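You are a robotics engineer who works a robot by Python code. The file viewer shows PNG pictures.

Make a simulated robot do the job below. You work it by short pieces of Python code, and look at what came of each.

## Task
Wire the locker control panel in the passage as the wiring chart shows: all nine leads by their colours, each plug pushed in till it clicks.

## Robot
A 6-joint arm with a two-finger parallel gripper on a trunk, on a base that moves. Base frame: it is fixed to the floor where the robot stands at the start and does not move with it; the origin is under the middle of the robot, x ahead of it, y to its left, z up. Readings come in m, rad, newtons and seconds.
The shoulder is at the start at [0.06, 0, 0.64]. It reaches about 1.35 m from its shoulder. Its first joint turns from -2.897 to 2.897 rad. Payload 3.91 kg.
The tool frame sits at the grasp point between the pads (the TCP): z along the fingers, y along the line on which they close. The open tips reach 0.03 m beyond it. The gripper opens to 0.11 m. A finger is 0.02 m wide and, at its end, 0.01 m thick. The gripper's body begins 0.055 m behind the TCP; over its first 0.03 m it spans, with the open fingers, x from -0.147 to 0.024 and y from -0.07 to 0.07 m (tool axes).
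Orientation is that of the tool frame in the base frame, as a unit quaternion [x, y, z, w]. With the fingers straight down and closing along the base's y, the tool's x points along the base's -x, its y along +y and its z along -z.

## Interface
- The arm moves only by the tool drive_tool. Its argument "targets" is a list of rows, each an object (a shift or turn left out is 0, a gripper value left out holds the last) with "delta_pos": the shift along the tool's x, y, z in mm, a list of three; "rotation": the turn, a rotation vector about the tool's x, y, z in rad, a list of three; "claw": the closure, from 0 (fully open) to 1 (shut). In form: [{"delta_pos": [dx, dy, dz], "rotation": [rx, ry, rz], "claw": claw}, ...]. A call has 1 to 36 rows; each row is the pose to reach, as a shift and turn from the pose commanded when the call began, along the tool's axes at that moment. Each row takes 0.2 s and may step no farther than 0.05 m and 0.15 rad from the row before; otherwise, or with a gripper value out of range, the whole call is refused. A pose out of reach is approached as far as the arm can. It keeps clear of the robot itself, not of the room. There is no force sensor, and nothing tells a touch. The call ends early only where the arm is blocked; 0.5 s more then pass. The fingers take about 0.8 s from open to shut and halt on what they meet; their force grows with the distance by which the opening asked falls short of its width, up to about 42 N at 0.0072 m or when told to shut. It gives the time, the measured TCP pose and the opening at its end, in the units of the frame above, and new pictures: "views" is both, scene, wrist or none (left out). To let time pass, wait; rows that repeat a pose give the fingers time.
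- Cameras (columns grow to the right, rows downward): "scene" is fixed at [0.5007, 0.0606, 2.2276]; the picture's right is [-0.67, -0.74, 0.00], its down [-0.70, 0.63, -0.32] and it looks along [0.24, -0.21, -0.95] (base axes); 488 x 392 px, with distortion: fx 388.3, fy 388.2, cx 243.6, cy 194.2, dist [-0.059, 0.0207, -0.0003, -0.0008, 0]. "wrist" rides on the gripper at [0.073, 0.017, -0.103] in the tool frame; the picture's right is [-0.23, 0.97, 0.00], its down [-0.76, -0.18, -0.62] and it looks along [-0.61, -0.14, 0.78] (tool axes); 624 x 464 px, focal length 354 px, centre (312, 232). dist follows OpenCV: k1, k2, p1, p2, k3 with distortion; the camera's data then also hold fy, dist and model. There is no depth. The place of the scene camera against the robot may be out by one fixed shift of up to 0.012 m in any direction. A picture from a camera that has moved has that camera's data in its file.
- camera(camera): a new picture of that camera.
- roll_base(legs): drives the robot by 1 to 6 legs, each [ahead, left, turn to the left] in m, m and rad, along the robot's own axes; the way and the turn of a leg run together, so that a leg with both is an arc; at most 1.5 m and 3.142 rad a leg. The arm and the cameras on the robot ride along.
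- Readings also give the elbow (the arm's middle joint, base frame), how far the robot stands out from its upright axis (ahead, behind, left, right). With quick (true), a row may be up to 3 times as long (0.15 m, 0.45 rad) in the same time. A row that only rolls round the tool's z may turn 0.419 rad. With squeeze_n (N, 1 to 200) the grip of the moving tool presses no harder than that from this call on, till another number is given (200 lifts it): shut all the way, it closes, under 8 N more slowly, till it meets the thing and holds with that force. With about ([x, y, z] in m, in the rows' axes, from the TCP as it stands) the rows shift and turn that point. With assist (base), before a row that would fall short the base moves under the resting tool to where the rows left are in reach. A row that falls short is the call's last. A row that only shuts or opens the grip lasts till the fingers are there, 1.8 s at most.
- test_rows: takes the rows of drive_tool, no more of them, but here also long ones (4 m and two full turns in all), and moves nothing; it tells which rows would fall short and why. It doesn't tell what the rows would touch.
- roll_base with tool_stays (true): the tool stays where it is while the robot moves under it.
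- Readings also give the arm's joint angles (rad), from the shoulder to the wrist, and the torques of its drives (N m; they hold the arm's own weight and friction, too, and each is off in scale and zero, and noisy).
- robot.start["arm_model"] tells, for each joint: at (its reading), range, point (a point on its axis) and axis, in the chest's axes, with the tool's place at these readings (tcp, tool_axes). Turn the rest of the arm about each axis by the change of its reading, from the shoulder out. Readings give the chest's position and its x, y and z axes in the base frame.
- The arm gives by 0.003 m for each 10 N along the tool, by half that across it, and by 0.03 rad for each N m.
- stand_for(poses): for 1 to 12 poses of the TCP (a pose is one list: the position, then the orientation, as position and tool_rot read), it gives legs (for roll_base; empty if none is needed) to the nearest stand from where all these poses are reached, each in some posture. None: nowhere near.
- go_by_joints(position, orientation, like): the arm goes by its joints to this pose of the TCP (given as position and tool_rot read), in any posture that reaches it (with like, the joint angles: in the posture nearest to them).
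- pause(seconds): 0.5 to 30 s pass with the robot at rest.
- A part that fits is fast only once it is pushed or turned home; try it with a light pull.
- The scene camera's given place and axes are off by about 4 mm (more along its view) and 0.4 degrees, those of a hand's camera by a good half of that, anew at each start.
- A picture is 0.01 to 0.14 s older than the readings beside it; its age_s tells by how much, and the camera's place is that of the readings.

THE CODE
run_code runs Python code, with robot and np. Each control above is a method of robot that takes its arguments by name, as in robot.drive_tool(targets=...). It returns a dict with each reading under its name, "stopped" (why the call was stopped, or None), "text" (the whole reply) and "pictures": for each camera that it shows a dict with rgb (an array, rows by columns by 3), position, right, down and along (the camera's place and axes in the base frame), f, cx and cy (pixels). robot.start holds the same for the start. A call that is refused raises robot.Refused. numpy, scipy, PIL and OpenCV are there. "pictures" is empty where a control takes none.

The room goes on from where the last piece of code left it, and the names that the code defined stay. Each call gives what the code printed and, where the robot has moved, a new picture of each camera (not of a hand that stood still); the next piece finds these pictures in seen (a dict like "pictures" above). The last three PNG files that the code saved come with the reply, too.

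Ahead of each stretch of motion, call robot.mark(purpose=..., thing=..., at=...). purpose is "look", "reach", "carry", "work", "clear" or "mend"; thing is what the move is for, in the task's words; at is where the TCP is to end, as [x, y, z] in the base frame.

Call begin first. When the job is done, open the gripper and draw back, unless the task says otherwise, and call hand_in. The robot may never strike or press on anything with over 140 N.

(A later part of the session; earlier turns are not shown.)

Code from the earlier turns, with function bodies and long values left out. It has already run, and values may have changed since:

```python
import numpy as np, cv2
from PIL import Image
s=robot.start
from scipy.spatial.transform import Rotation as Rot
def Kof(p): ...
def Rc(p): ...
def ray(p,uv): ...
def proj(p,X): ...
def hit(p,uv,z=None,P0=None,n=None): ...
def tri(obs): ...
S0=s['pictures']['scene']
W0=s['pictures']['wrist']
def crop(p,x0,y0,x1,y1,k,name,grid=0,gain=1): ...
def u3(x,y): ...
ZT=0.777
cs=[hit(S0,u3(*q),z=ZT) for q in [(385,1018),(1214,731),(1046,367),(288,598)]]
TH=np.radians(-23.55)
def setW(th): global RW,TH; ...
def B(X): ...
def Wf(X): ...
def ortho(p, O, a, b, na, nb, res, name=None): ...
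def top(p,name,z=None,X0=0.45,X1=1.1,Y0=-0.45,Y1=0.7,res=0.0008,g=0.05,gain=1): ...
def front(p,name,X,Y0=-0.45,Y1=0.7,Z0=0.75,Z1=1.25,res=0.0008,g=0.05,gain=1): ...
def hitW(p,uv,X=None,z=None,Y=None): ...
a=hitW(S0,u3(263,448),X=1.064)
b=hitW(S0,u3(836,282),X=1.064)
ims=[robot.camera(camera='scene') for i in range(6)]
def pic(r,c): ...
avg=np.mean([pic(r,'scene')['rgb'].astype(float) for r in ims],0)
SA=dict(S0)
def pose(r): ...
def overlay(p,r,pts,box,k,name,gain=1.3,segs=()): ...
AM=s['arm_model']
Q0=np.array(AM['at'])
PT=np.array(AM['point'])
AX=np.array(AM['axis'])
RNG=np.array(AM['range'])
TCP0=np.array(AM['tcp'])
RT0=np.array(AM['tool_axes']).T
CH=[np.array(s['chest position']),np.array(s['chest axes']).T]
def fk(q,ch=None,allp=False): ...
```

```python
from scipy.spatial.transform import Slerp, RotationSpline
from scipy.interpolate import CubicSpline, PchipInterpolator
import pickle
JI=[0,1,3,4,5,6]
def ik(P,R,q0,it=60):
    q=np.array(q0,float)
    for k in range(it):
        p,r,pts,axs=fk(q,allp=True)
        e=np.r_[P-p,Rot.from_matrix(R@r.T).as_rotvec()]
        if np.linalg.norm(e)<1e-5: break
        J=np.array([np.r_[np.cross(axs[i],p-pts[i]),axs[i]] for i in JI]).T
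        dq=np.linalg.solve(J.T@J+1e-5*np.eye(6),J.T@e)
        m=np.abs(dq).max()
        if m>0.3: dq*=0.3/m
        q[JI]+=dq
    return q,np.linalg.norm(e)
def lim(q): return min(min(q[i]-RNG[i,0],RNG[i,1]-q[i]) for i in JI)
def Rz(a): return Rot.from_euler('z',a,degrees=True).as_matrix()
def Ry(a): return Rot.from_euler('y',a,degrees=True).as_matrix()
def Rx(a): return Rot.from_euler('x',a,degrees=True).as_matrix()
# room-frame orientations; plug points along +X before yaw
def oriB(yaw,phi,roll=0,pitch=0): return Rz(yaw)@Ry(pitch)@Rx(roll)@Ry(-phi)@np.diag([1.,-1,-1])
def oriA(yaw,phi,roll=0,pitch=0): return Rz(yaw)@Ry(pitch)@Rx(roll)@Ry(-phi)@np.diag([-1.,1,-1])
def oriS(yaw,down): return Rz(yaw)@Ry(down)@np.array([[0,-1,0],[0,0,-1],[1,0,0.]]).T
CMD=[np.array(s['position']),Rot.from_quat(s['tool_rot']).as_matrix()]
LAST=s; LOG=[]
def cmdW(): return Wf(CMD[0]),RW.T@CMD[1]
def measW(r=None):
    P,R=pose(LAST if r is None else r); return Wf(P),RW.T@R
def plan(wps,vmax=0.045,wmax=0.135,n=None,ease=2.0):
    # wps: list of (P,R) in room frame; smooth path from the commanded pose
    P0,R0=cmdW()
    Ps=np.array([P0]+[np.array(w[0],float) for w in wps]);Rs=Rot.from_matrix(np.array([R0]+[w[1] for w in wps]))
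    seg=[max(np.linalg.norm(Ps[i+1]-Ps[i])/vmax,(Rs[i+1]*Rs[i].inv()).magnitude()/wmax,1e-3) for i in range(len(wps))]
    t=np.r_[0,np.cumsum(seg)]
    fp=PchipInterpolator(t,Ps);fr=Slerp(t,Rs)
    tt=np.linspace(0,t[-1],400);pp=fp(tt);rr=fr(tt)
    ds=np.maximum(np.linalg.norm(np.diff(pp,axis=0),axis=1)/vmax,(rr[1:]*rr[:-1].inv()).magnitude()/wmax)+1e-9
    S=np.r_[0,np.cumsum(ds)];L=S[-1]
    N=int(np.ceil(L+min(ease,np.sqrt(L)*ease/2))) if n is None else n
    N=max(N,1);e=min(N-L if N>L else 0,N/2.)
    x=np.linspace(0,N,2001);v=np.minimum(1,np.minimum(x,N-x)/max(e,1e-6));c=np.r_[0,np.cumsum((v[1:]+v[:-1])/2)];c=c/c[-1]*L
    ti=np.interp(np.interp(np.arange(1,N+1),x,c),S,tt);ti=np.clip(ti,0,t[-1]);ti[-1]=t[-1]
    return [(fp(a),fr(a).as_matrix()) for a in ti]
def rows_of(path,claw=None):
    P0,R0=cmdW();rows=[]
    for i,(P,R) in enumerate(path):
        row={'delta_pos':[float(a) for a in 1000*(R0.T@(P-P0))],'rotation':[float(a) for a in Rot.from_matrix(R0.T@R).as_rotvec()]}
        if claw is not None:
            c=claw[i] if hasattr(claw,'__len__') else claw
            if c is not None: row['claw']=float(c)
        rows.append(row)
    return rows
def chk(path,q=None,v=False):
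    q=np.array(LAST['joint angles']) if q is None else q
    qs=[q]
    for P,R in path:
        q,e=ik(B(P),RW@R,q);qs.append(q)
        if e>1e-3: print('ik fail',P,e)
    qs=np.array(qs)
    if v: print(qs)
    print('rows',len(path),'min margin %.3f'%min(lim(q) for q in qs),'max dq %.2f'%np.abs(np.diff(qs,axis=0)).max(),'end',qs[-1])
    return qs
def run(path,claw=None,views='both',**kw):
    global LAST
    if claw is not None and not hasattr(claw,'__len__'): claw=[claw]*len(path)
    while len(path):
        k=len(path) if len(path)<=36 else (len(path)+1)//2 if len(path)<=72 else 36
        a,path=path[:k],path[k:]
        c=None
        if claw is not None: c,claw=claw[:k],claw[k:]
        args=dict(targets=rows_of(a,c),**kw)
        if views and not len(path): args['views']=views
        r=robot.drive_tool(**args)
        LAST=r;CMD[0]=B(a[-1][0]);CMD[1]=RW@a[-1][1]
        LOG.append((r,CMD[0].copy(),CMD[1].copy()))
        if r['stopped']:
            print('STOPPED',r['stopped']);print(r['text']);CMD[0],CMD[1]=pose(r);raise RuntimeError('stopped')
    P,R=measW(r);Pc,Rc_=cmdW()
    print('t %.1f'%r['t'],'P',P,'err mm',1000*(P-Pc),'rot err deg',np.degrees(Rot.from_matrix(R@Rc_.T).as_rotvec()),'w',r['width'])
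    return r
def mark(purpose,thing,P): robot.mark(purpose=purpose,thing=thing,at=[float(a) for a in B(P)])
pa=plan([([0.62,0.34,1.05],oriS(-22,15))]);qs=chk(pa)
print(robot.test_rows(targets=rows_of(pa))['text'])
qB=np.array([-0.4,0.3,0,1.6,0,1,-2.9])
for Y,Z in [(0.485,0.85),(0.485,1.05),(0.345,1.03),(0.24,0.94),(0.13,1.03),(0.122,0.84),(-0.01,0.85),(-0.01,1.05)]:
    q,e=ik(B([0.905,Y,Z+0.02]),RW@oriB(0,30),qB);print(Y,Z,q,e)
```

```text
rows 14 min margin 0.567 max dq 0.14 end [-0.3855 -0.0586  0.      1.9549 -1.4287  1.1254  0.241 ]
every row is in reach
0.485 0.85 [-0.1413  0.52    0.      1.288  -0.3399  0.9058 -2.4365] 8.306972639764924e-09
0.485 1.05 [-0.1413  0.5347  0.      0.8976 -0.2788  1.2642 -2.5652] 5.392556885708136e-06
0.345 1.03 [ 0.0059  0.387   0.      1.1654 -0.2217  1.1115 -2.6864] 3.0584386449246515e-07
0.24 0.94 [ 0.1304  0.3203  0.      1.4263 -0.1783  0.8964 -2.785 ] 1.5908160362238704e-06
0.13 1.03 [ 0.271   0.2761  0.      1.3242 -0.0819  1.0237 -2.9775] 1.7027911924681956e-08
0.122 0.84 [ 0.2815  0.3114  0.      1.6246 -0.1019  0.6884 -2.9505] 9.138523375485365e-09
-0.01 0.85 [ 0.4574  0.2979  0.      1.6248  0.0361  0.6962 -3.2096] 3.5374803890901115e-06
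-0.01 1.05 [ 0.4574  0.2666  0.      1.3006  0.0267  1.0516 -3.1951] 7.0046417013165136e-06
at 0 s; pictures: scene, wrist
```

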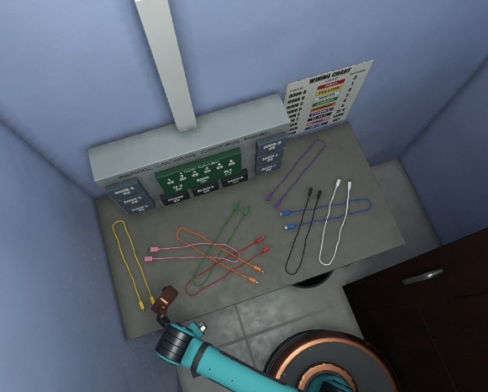

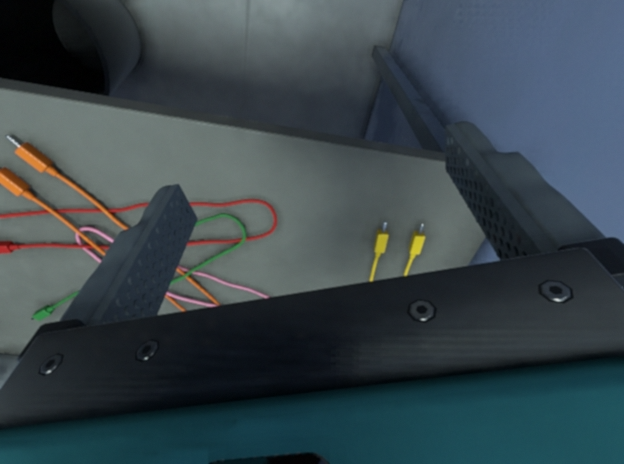

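```python
P=[0.65,0.37,1.03]
pa=plan([(P,oriS(-20,15))]);chk(pa)
mark('look','locker control panel',P)
r1=run(pa)
W1=pic(r1,'wrist');S1=pic(r1,'scene')
print({a:b for a,b in W1.items() if a!='rgb'})
front(W1,'a.png',0.938,Y0=0.05,Y1=0.6,Z0=0.75,Z1=1.2,res=0.0005)
c=proj(S1,B(P)).astype(int)
overlay(S1,r1,[(0,0,0),(-0.147,0,-0.055),(-0.147,0,-0.085),(0.073,0.017,-0.103),(0,0,-0.205)],(c[0]-60,c[1]-30,c[0]+60,c[1]+80),9,'b.png')
```

```text
rows 14 min margin 0.572 max dq 0.14 end [-0.38    0.0101  0.      1.9198 -1.4566  1.0833  0.2728]
t 4.1 P [0.6501 0.3678 1.0319] err mm [ 0.1001 -2.2214  1.9   ] rot err deg [ 0.0332 -0.0126 -0.2721] w 0.11
{'position': array([0.6171, 0.0986, 1.0421]), 'right': array([-0.0246,  0.3387, -0.9406]), 'down': array([0.126 , 0.9345, 0.3331]), 'along': array([ 0.9917, -0.1104, -0.0656]), 'f': 353.9, 'cx': 312.0, 'cy': 232.0, 'age_s': 0.102}
at 4 s; pictures: scene, wrist, a.png, b.png
```

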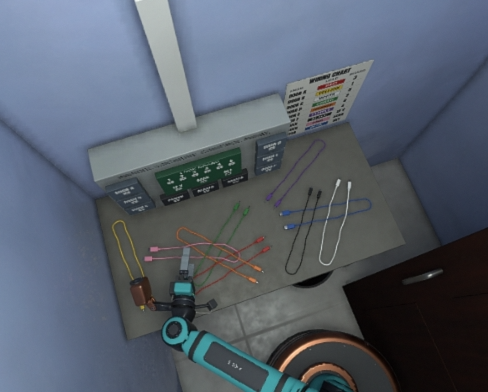

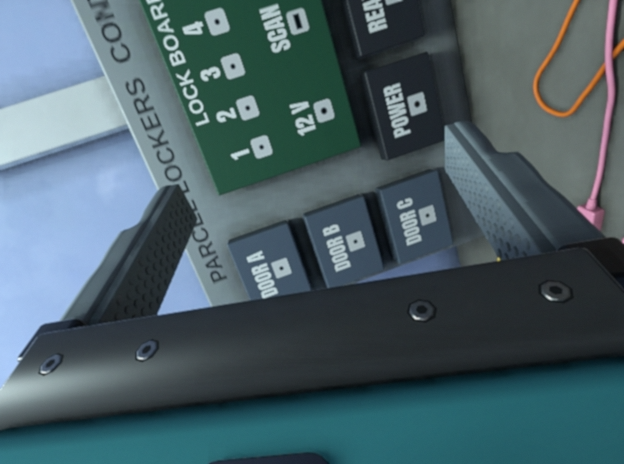

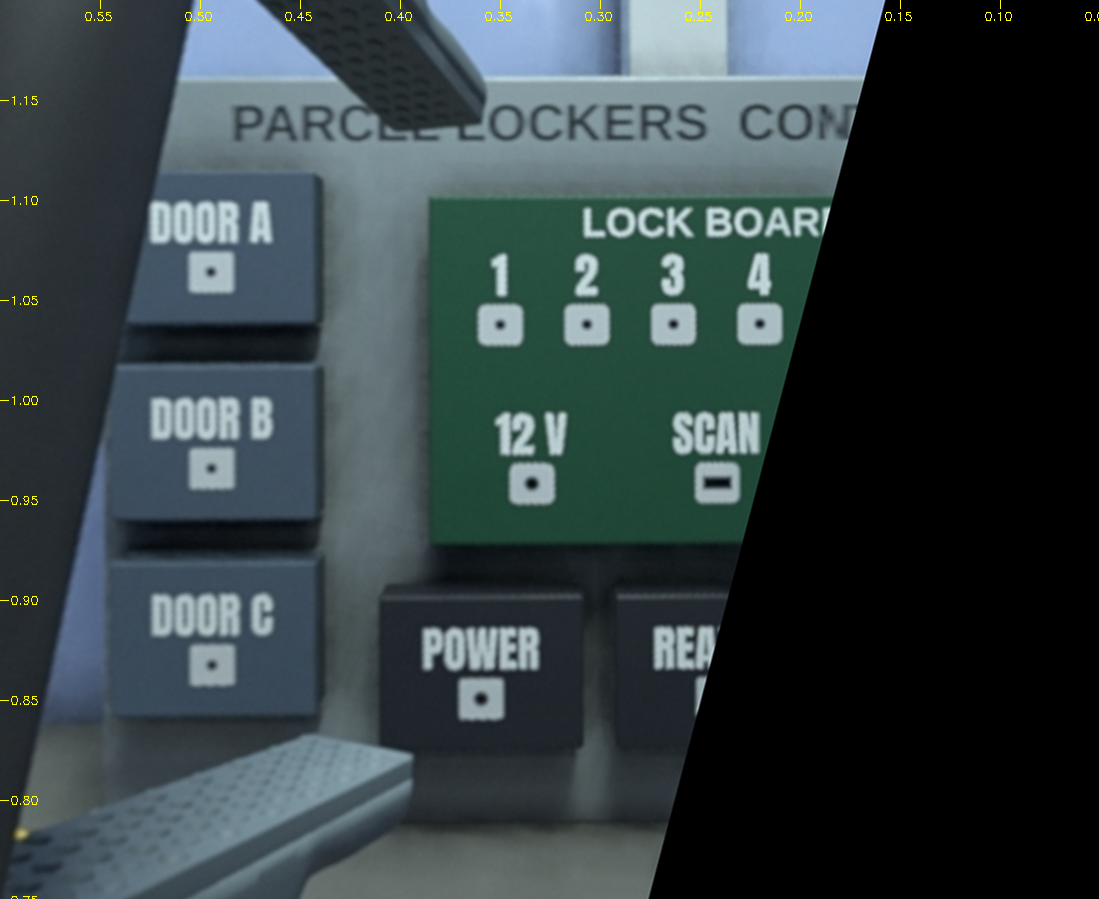

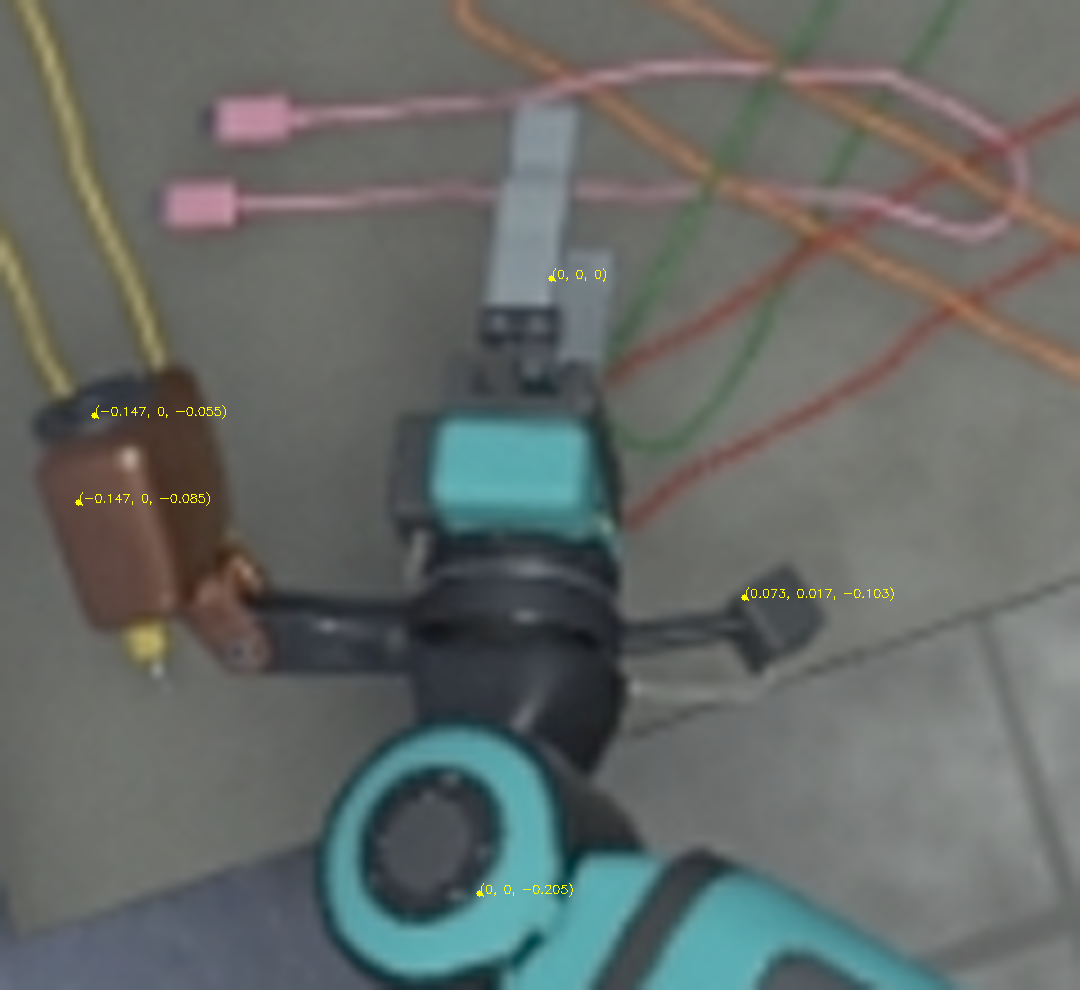

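```python
def toolplane(p,r,y,name,res=0.0003):
    P,R=measW(r)
    im=ortho(p,P+R@np.array([-0.18,y,0.05]),R[:,0],-R[:,2],int(0.32/res),int(0.3/res),res).copy()
    im=(255*(im/255.)**(1/1.3)).astype(np.uint8)
    for x in np.arange(-0.16,0.13,0.02):
        c=int(round((x+0.18)/res));cv2.line(im,(c,0),(c,im.shape[0]),(200,200,0),1);cv2.putText(im,'%.2f'%x,(c-16,20),0,0.4,(255,255,0),1)
    for z in np.arange(-0.24,0.05,0.02):
        c=int(round((0.05-z)/res));cv2.line(im,(0,c),(im.shape[1],c),(200,200,0),1);cv2.putText(im,'%.2f'%z,(5,c),0,0.4,(255,255,0),1)
    Image.fromarray(im).save(name)
toolplane(S1,r1,-0.065,'a.png');toolplane(S1,r1,0.017,'b.png')
P,R=pose(r1);print(R.T@(W1['position']-P),R.T@Rc(W1))
P,R=pose(s);print(R.T@(W0['position']-P),R.T@Rc(W0))
print(r1['text'])
```

```text
[ 0.0718  0.0174 -0.1045] [[-0.2268 -0.7617 -0.607 ]
 [ 0.974  -0.1774 -0.1412]
 [-0.0002 -0.6233  0.782 ]]
[ 0.0724  0.0159 -0.1042] [[-0.2267 -0.7615 -0.6074]
 [ 0.9739 -0.1768 -0.1419]
 [ 0.0007 -0.6236  0.7817]]
t: 4.1
position: [0.7429, 0.0774, 1.0319]
tool_rot: [-0.311, 0.73, -0.56, 0.239]
width: 0.11
joint angles: [-0.38, 0.003, 0.0, 1.92, -1.454, 1.087, 0.271]
joint torques: [0.92, -24.73, 0.02, -19.77, -0.95, 0.01, 0.16]
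elbow: [0.1043, 0.0192, 1.234]
joints allow a turn about the tool's z of: [2.618, -3.142]
robot x, y, heading: [0.0005, -0.0009, -0.005]
stands out: [0.812, 0.305, 0.305, 0.305]
chest position: [0.0626, 0.0008, 0.6389]
chest axes: [[1.0, 0.0, -0.0029], [0.0, 1.0, -0.0007], [0.0029, 0.0007, 1.0]]
at 4 s; pictures: a.png, b.png
```

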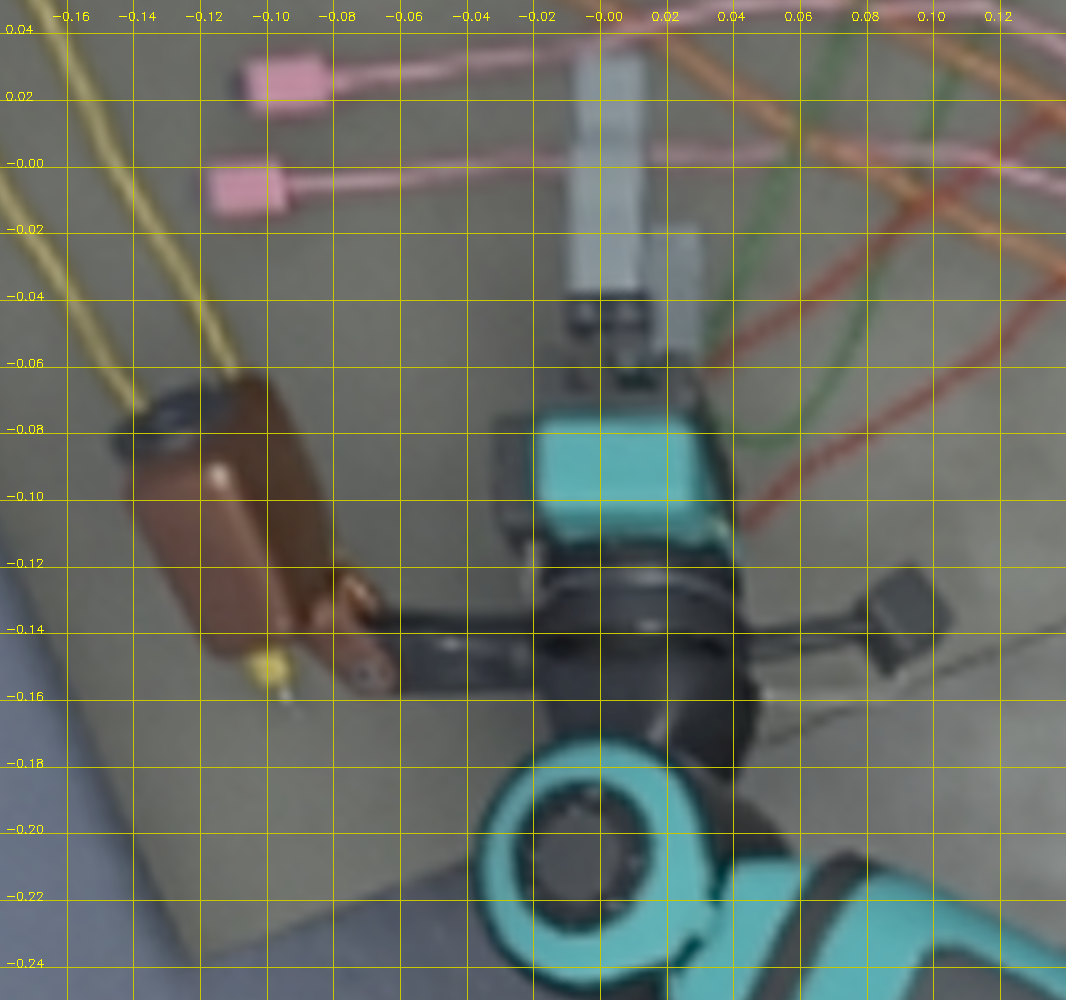

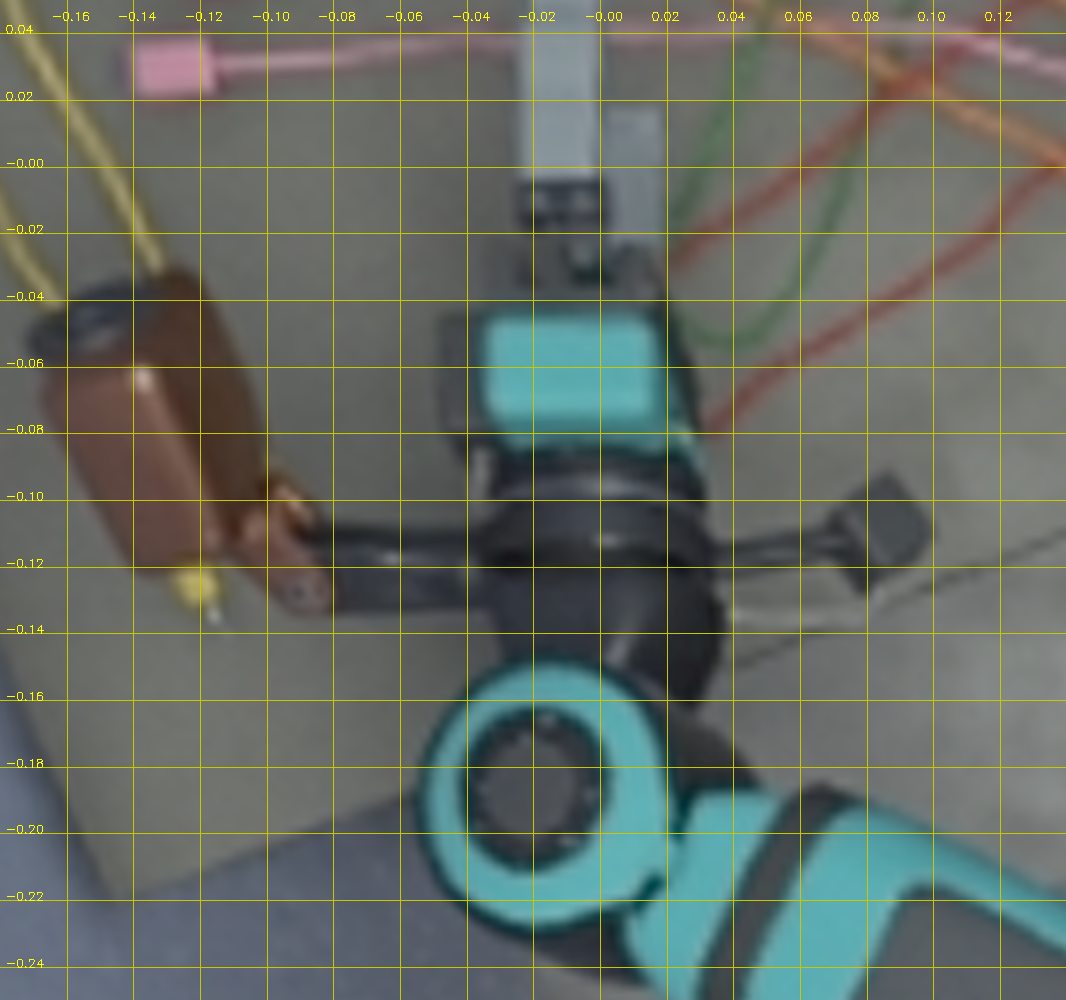

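```python
P,R=pose(r1);CAMP=np.array([0.0725,0.0168,-0.1040]);CAMR=R.T@Rc(W1)
def fakecam(P,R):
    Rb=RW@R;C=Rb@CAMR
    return dict(position=B(P)+Rb@CAMP,right=C[:,0],down=C[:,1],along=C[:,2],f=353.9,cx=312.,cy=232.)
SOCK={'A':(0.494,1.064),'B':(0.494,0.966),'C':(0.494,0.868),'D':(-0.005,1.064),'E':(-0.005,0.966),'F':(-0.005,0.868),
'1':(0.35,1.038),'2':(0.307,1.038),'3':(0.263,1.038),'4':(0.22,1.038),'5':(0.177,1.038),'6':(0.134,1.038),
'12V':(0.334,0.958),'SCAN':(0.241,0.958),'NET':(0.149,0.958),'POWER':(0.359,0.851),'READER':(0.241,0.851),'ROUTER':(0.124,0.851)}
SOCK={k:np.array([0.938,*v]) for k,v in SOCK.items()}
def preview(P,R,extra=()):
    c=fakecam(P,R);im=W0['rgb'].copy()
    for k,X in list(SOCK.items())+[('c',[1.063,y,z]) for y in(-0.11,-0.37) for z in (0.83,0.98,1.13)]+list(extra):
        u=proj(c,B(X));u=(int(u[0]),int(u[1]));cv2.circle(im,u,3,(255,255,0),-1);cv2.putText(im,k,u,0,0.5,(255,255,0),1)
    return im
ims=[preview([0.66,0.04,1.06],oriA(0,64)),preview([0.66,0.08,1.06],oriA(-5,62)),preview([0.68,0.0,1.08],oriA(5,62)),preview([0.64,0.04,1.1],oriA(-3,58))]
Image.fromarray(np.vstack([np.hstack(ims[:2]),np.hstack(ims[2:])])).save('a.png')
```

```text
at 4 s; pictures: a.png
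```

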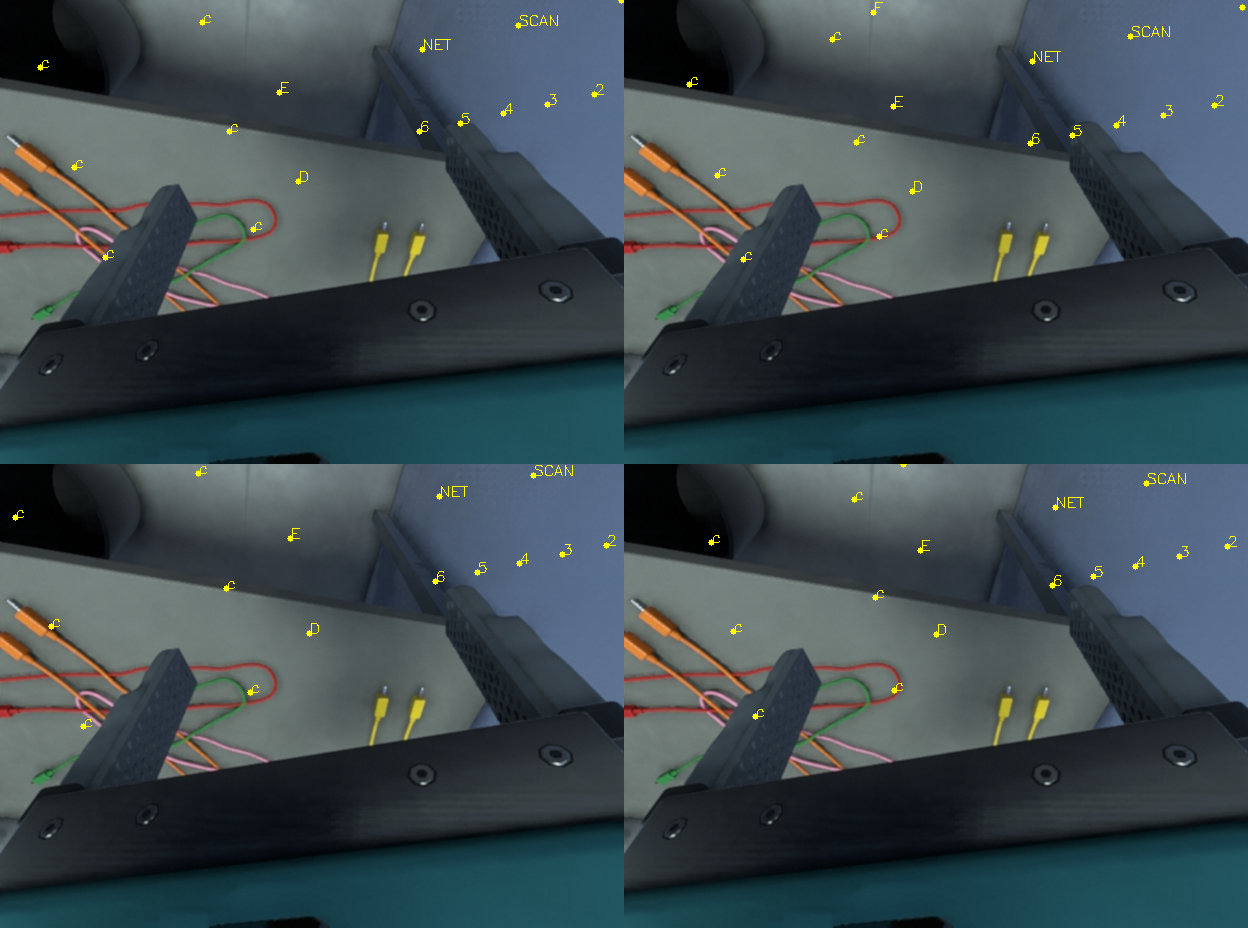

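```python
ex=[('d',[1.063,-0.348,z]) for z in (1.125,1.09,1.055)]
ims=[preview([0.64,0.04,1.0],oriA(0,63),ex),preview([0.64,0.0,1.0],oriA(4,64),ex),preview([0.62,0.0,1.02],oriA(5,62),ex),preview([0.62,0.06,1.0],oriA(0,65),ex)]
Image.fromarray(np.vstack([np.hstack(ims[:2]),np.hstack(ims[2:])])).save('a.png')
```

```text
at 4 s; pictures: a.png
```

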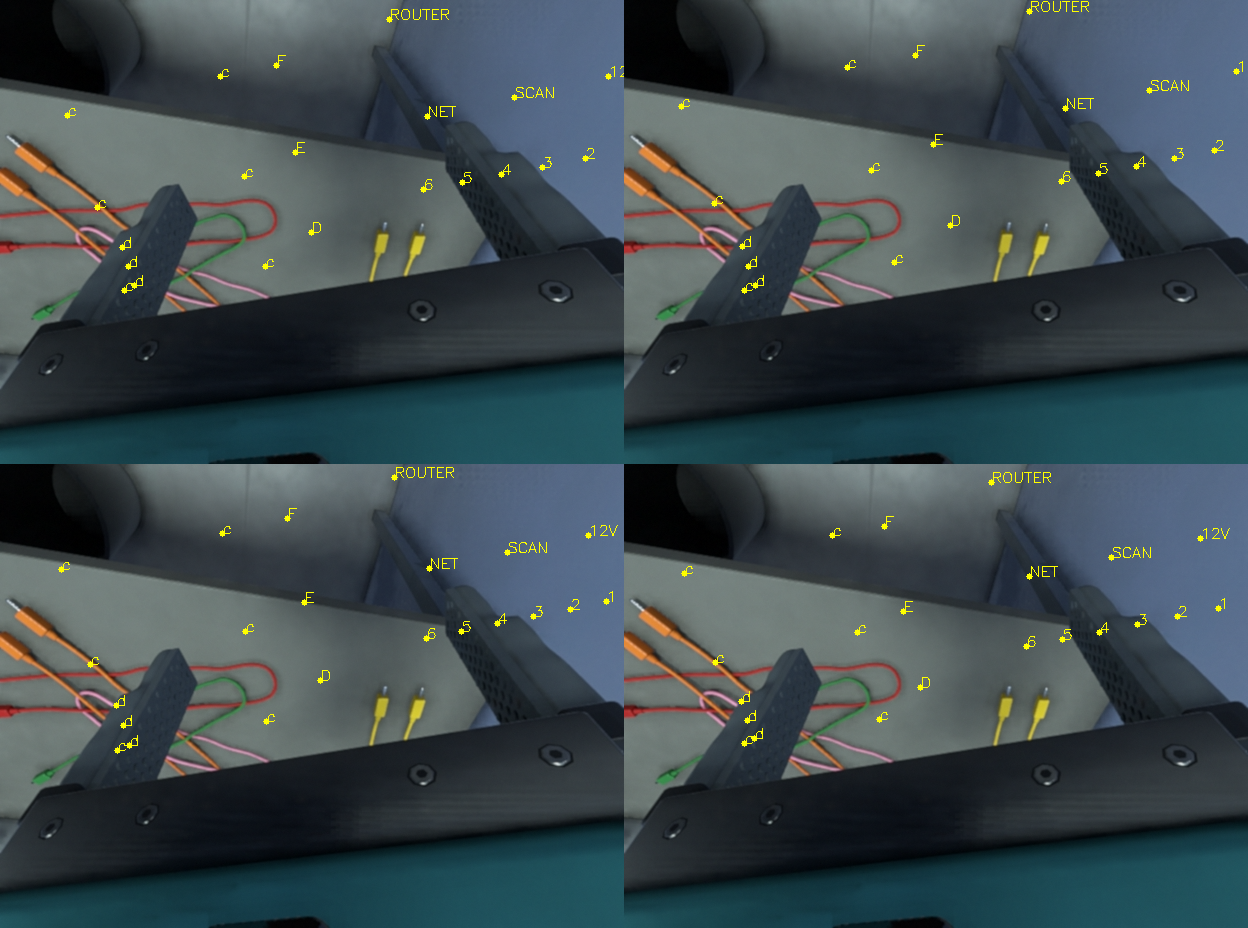

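```python
P=[0.65,-0.02,1.02];R=oriA(-15,63)
Image.fromarray(preview(P,R,ex)).save('a.png')
c=fakecam(np.array(P),R);print([proj(c,B(x[1])) for x in ex])
pa=plan([(P,R)]);chk(pa)
mark('look','wiring chart',P)
r2=run(pa)
W2=pic(r2,'wrist');S2=pic(r2,'scene')
front(W2,'a.png',0.938,Y0=-0.1,Y1=0.35,Z0=0.75,Z1=1.2,res=0.0005)
front(W2,'b.png',1.063,Y0=-0.42,Y1=-0.05,Z0=0.78,Z1=1.22,res=0.0005)
```

```text
[array([239.0298, 248.5065]), array([234.3823, 230.0862]), array([229.6395, 211.2883])]
rows 14 min margin 0.429 max dq 0.11 end [ 0.4049 -0.2814  0.      2.1363 -0.8798  0.3112  0.9794]
t 8.1 P [ 0.6507 -0.0216  1.0217] err mm [ 0.7287 -1.601   1.7   ] rot err deg [-0.2376  0.0121  0.0494] w 0.11
at 8 s; pictures: scene, wrist, a.png, b.png
```

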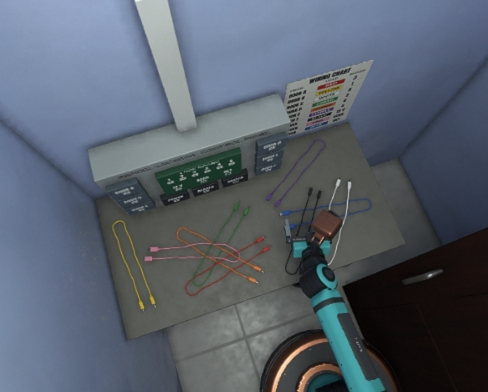

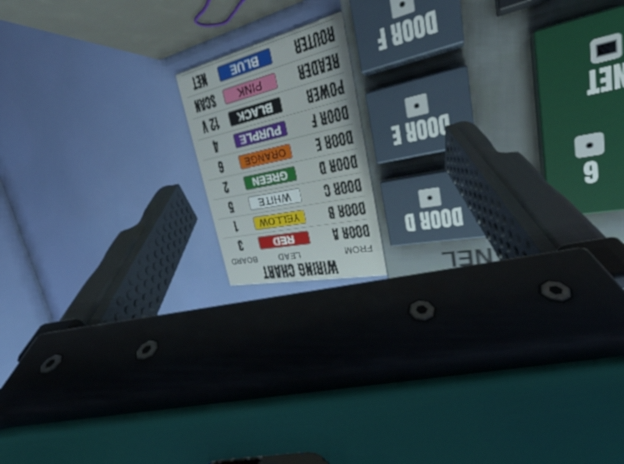

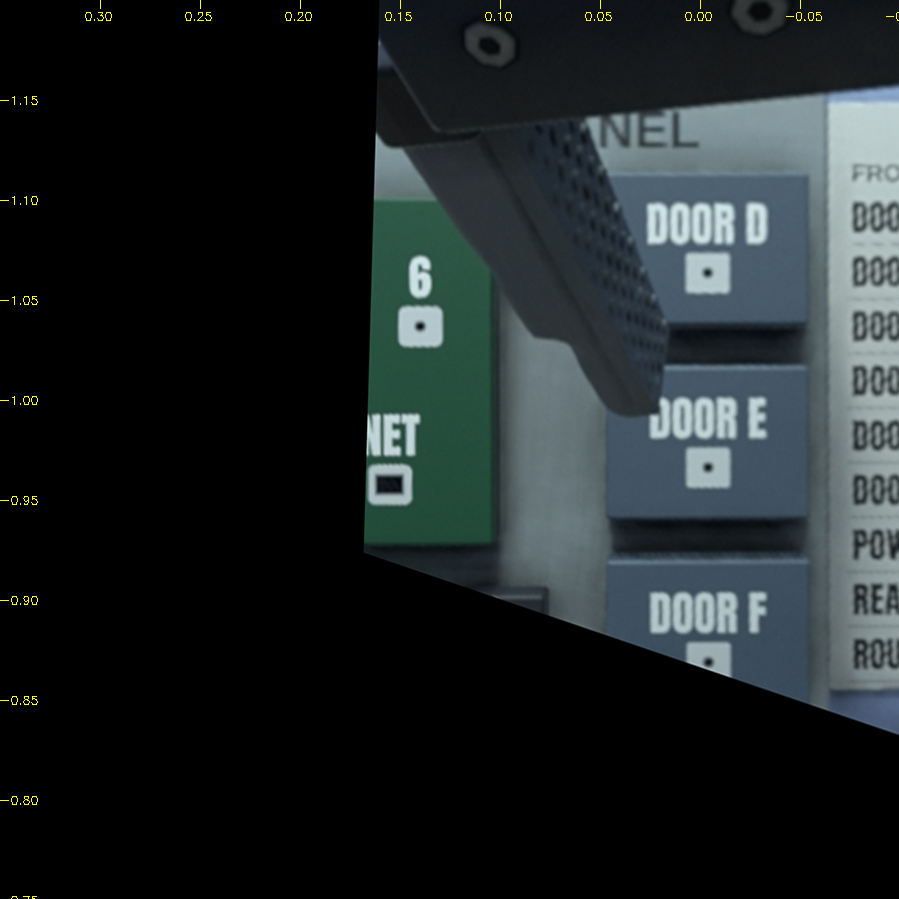

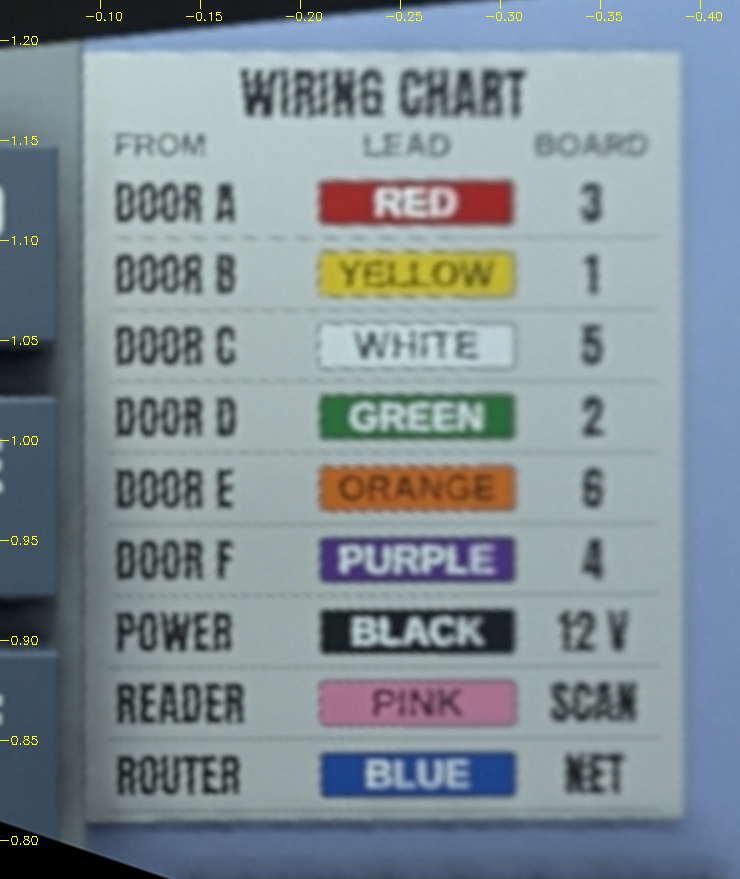

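```python
top(SA,'a.png',X0=0.68,X1=0.92,Y0=-0.35,Y1=0.06,res=0.0003,g=0.02,gain=1.4)
P,R=pose(r2);print(R.T@(W2['position']-P),np.degrees(Rot.from_matrix(R.T@Rc(W2)@CAMR.T).as_rotvec()))
PHI=53.
TIP=np.array([0.01,0,0.03])
def grasp_pose(C,yaw,h=0.001,a=-0.003,phi=None,back=0):
    R=oriA(yaw,PHI if phi is None else phi)
    d=Rz(yaw)[:,0]
    T=np.array([C[0],C[1],ZT+h])+(a-back)*d
    return T-R@TIP,R
q=np.array(LAST['joint angles'])
for k,X in SOCK.items():
    R=oriA(0,PHI);P=X+[-0.018,0,-0.006]-R@TIP
    qq,e=ik(B(P),RW@R,np.array([0.2,0,0,1.8,0,0.4,0]));print(k,qq,round(e,4))
PL={'y1':(0.61,0.585,183),'y2':(0.62,0.545,185),'pk1':(0.80,0.49,77),'pk2':(0.77,0.52,77),'g1':(0.86,0.145,-48),'g2':(0.83,0.115,-48),'r1':(0.707,0.1,-78),'r2':(0.665,0.09,-78),'o1':(0.607,0.145,-135),'o2':(0.572,0.177,-135),'pu1':(0.855,0.012,122),'pu2':(0.82,-0.012,122),'b1':(0.775,-0.03,87),'b2':(0.72,-0.027,87),'k1':(0.83,-0.15,-30),'k2':(0.8,-0.18,-30),'w1':(0.825,-0.27,-33),'w2':(0.8,-0.31,-33)}
for k,(x,y,a) in PL.items():
    P,R=grasp_pose([x,y],a)
    sg=np.sign(((a-np.degrees(np.arctan2(y,x)))+180)%360-180)
    qq,e=ik(B(P),RW@R,np.array([0.2,0,0,1.8,1.2*sg,1.0,-1.3*sg]));print(k,qq,round(e,4))
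```

```text
[ 0.0713  0.0158 -0.1012] [0.1252 0.189  0.0731]
A [-0.1912  0.4146  0.      1.1608 -0.647   0.849   0.8552] 0.0
B [-0.1912  0.4163  0.      1.337  -0.7637  0.7132  1.0189] 0.0
C [-0.1911  0.4475  0.      1.4705 -0.9235  0.6031  1.2203] 0.0
D [ 0.4545  0.1502  0.      1.5258  0.0672  0.5422 -0.0839] 0.0
E [ 0.4545  0.1682  0.      1.6829  0.0966  0.3677 -0.1165] 0.0
F [ 0.4545  0.2141  0.      1.8093  0.1783  0.1969 -0.2012] 0.0
1 [-0.0336  0.2784  0.      1.405  -0.5865  0.6698  0.7594] 0.0
2 [ 0.019   0.2476  0.      1.447  -0.5426  0.6324  0.6965] 0.0
3 [ 0.0752  0.2203  0.      1.4834 -0.4873  0.597   0.62  ] 0.0
4 [ 0.1324  0.1979  0.      1.5127 -0.4222  0.5659  0.5328] 0.0
5 [ 0.1916  0.1797  0.      1.5361 -0.3456  0.5392  0.433 ] 0.0
6 [ 0.2523  0.1659  0.      1.5536 -0.258   0.5177  0.3214] 0.0
12V [-0.0143  0.2808  0.      1.5483 -0.694   0.5414  0.8855] 0.0
SCAN [ 0.1042  0.2251  0.      1.624  -0.5782  0.4572  0.718 ] 0.0
NET [ 0.2309  0.1883  0.      1.6721 -0.3856  0.3903  0.4681] 0.0
POWER [-0.0443  0.3451  0.      1.6585 -0.9605  0.443   1.1985] 0.0
READER [ 0.1042  0.2759  0.      1.758  -0.8824  0.3177  1.0454] 0.0
ROUTER [ 0.2666  0.2349  0.      1.8146 -0.594   0.2069  0.6712] 0.0
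y1 [-0.246   0.6701  0.      1.2582  0.5197  1.9878 -2.5198] 0.0
y2 [-0.2108  0.6478  0.      1.2974  0.4649  2.0039 -2.5918] 0.0
pk1 [ 0.0254  0.387   0.      1.7279  1.1695  0.7893 -1.7369] 0.0
pk2 [-0.0272  0.3637  0.      1.7635  1.1911  0.7431 -1.7288] 0.0
g1 [ 0.0494  0.341   0.      1.7981 -1.1298  0.9666  1.8738] 0.0
g2 [ 0.0748  0.2838  0.      1.882  -1.1548  0.9363  1.8929] 0.0
r1 [ 0.0156  0.2465  0.      1.935  -0.9362  1.345   2.1693] 0.0
r2 [ 0.0044  0.1831  0.      2.0215 -0.9353  1.3386  2.1938] 0.0
o1 [ 0.0585  0.3392  0.      1.8008 -0.3572  1.8614  2.7638] 0.0
o2 [-0.0012  0.3086  0.      1.846  -0.309   1.8639  2.8182] 0.0
pu1 [ 0.5975  0.6344  0.      1.3207  0.6572  1.8509 -2.3534] 0.0
pu2 [ 0.6316  0.584   0.      1.4076  0.6306  1.8405 -2.4021] 0.0
b1 [ 0.736   0.3726  0.      1.7501  0.8882  1.4381 -2.1671] 0.0
b2 [ 0.7571  0.2937  0.      1.8676  0.8825  1.4274 -2.2087] 0.0
k1 [ 0.5443  0.1805  0.      2.0249 -1.4176  0.3126  1.6525] 0.0
k2 [ 0.601   0.1432  0.      2.0735 -1.4696  0.2661  1.6715] 0.0
w1 [ 0.717   0.217   0.      1.9758 -1.3816  0.2187  1.542 ] 0.0
w2 [ 0.7891  0.2019  0.      1.9963 -1.3962  0.1602  1.514 ] 0.0
at 8 s; pictures: a.png
```

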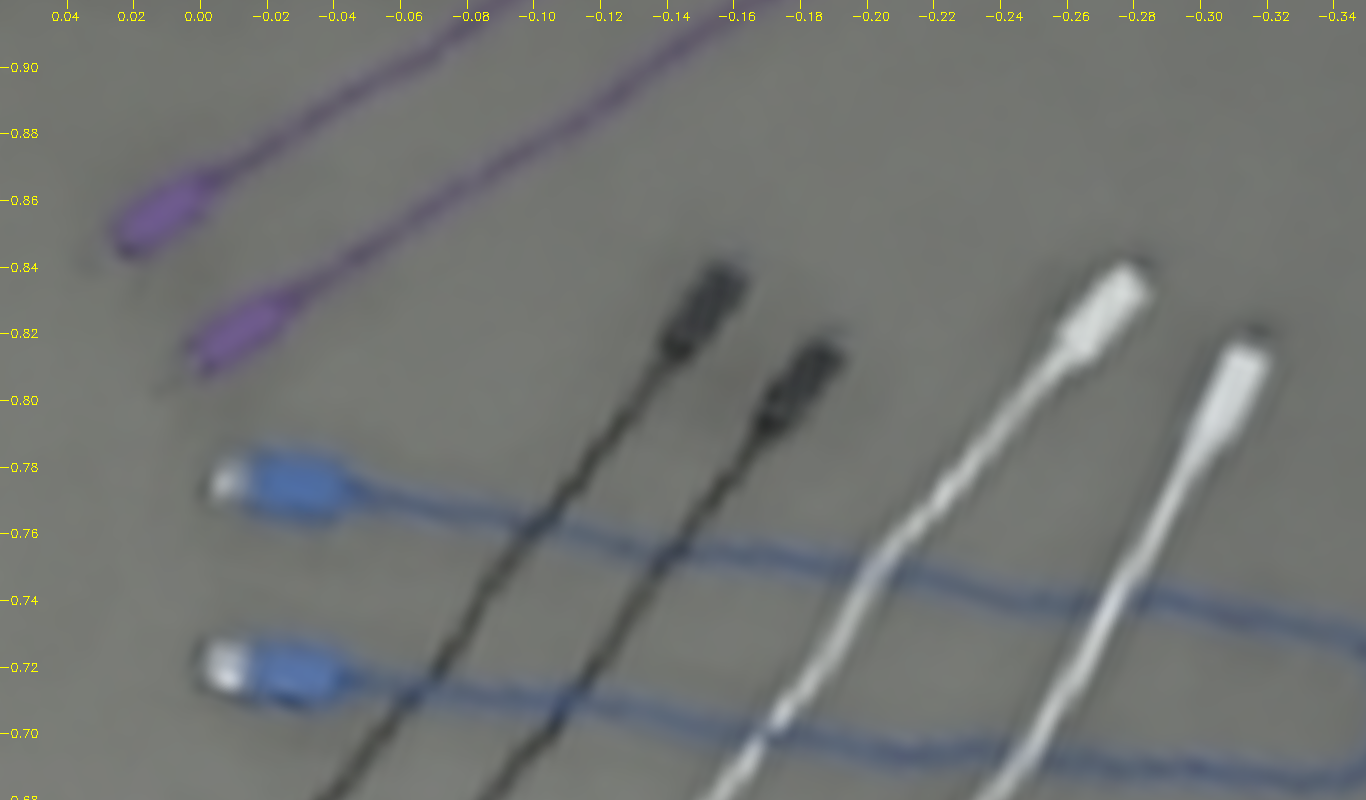

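```python
def clawof(w): return float(np.clip(1-w/0.11,0,1))
def ramp(n,w0,w1,a=0.0,b=0.8):
    x=np.clip((np.arange(1,n+1)/n-a)/(b-a),0,1);return [clawof(w0+(w1-w0)*t) for t in x]
P,R=grasp_pose([0.827,-0.149],-33,h=0.07,phi=41,back=0.05)
pa=plan([(P,R)]);chk(pa)
mark('reach','black lead, first plug',P)
r3=run(pa,ramp(len(pa),0.11,0.034))
W3=pic(r3,'wrist')
top(W3,'a.png',X0=0.72,X1=0.92,Y0=-0.3,Y1=-0.02,res=0.0002,g=0.02,gain=1.4)
```

```text
rows 7 min margin 0.435 max dq 0.08 end [ 0.5182  0.0817  0.      1.9381 -0.608   0.5458  0.9016]
t 10.0 P [ 0.772  -0.1179  0.8779] err mm [-0.3814 -4.3431  1.6981] rot err deg [-0.0043 -0.0583 -0.0161] w 0.0337
at 10 s; pictures: scene, wrist, a.png
```

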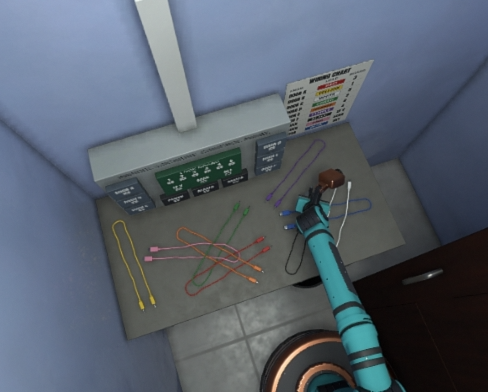

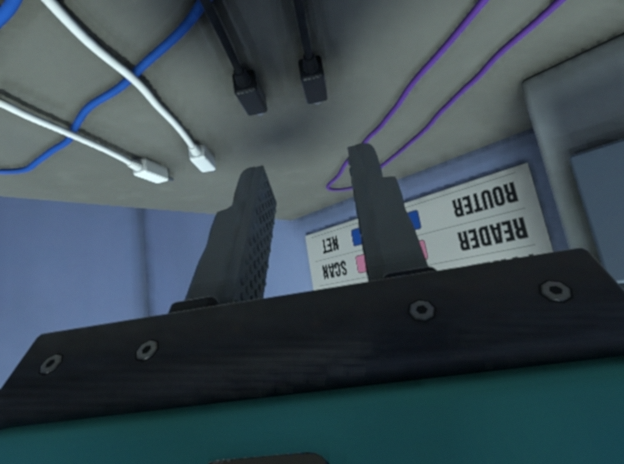

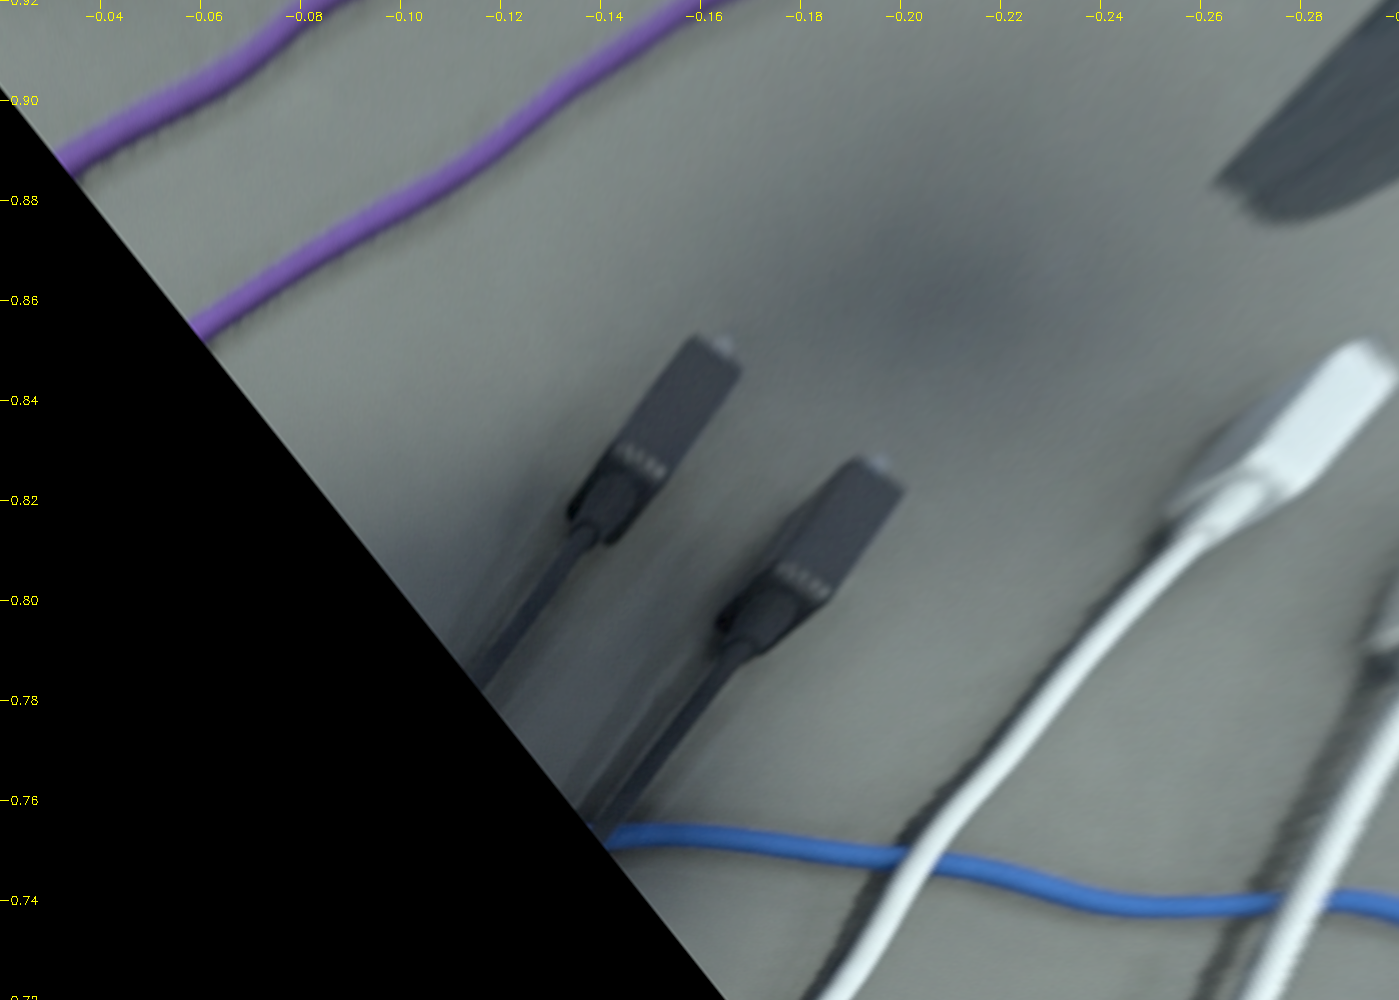

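```python
def cam2tool(p):
    Rb=Rc(p)@CAMR.T
    U,_,Vt=np.linalg.svd(Rb);Rb=U@Vt
    return Wf(p['position']-Rb@CAMP),RW.T@Rb
def cmp(r,Pc,Rc_):
    Pc=Wf(Pc);Rc_=RW.T@Rc_
    out=[]
    for P,R in (measW(r),cam2tool(pic(r,'wrist')),(lambda a:(Wf(a[0]),RW.T@a[1]))(fk(np.array(r['joint angles']),(np.array(r['chest position']),np.array(r['chest axes']).T)))):
        out+=list(1000*(P-Pc))+list(np.degrees(Rot.from_matrix(R@Rc_.T).as_rotvec()))
    return np.array(out)
np.set_printoptions(precision=2)
print(cmp(s,*pose(s)))
for r,a,b in LOG: print(cmp(r,a,b))
np.set_printoptions(precision=4)
w=robot.camera(camera='wrist');print(pic(w,'wrist')['position'],W3['position'],pic(seen and {'pictures':seen},'wrist')['position'])
crop(W3,210,30,350,130,10,'a.png',10,gain=1.6)
crop(W3,200,120,420,300,6,'b.png',10,gain=1.6)
```

```text
[ 0.    0.    0.    0.    0.    0.    0.52 -0.86  0.2  -0.04 -0.04  0.   -0.88 -1.68  1.32  0.08 -0.13 -0.  ]
[ 0.1  -2.22  1.9   0.03 -0.01 -0.27 -0.26 -1.35  1.46  0.03 -0.01 -0.27 -2.12 -2.78  4.09  0.21 -0.16 -0.22]
[ 0.73 -1.6   1.7  -0.24  0.01  0.05  3.33 -3.65  1.14 -0.18  0.19 -0.1   0.02 -2.98  3.07 -0.13  0.11  0.03]
[-0.38 -4.34  1.7  -0.   -0.06 -0.02  0.46 -2.88  2.47 -0.1  -0.03  0.01 -1.74 -5.76  4.07  0.07 -0.13 -0.04]
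[ 0.6082 -0.3036  0.9094] [ 0.6082 -0.3036  0.9094] [ 0.6082 -0.3036  0.9094]
at 10 s; pictures: a.png, b.png
```

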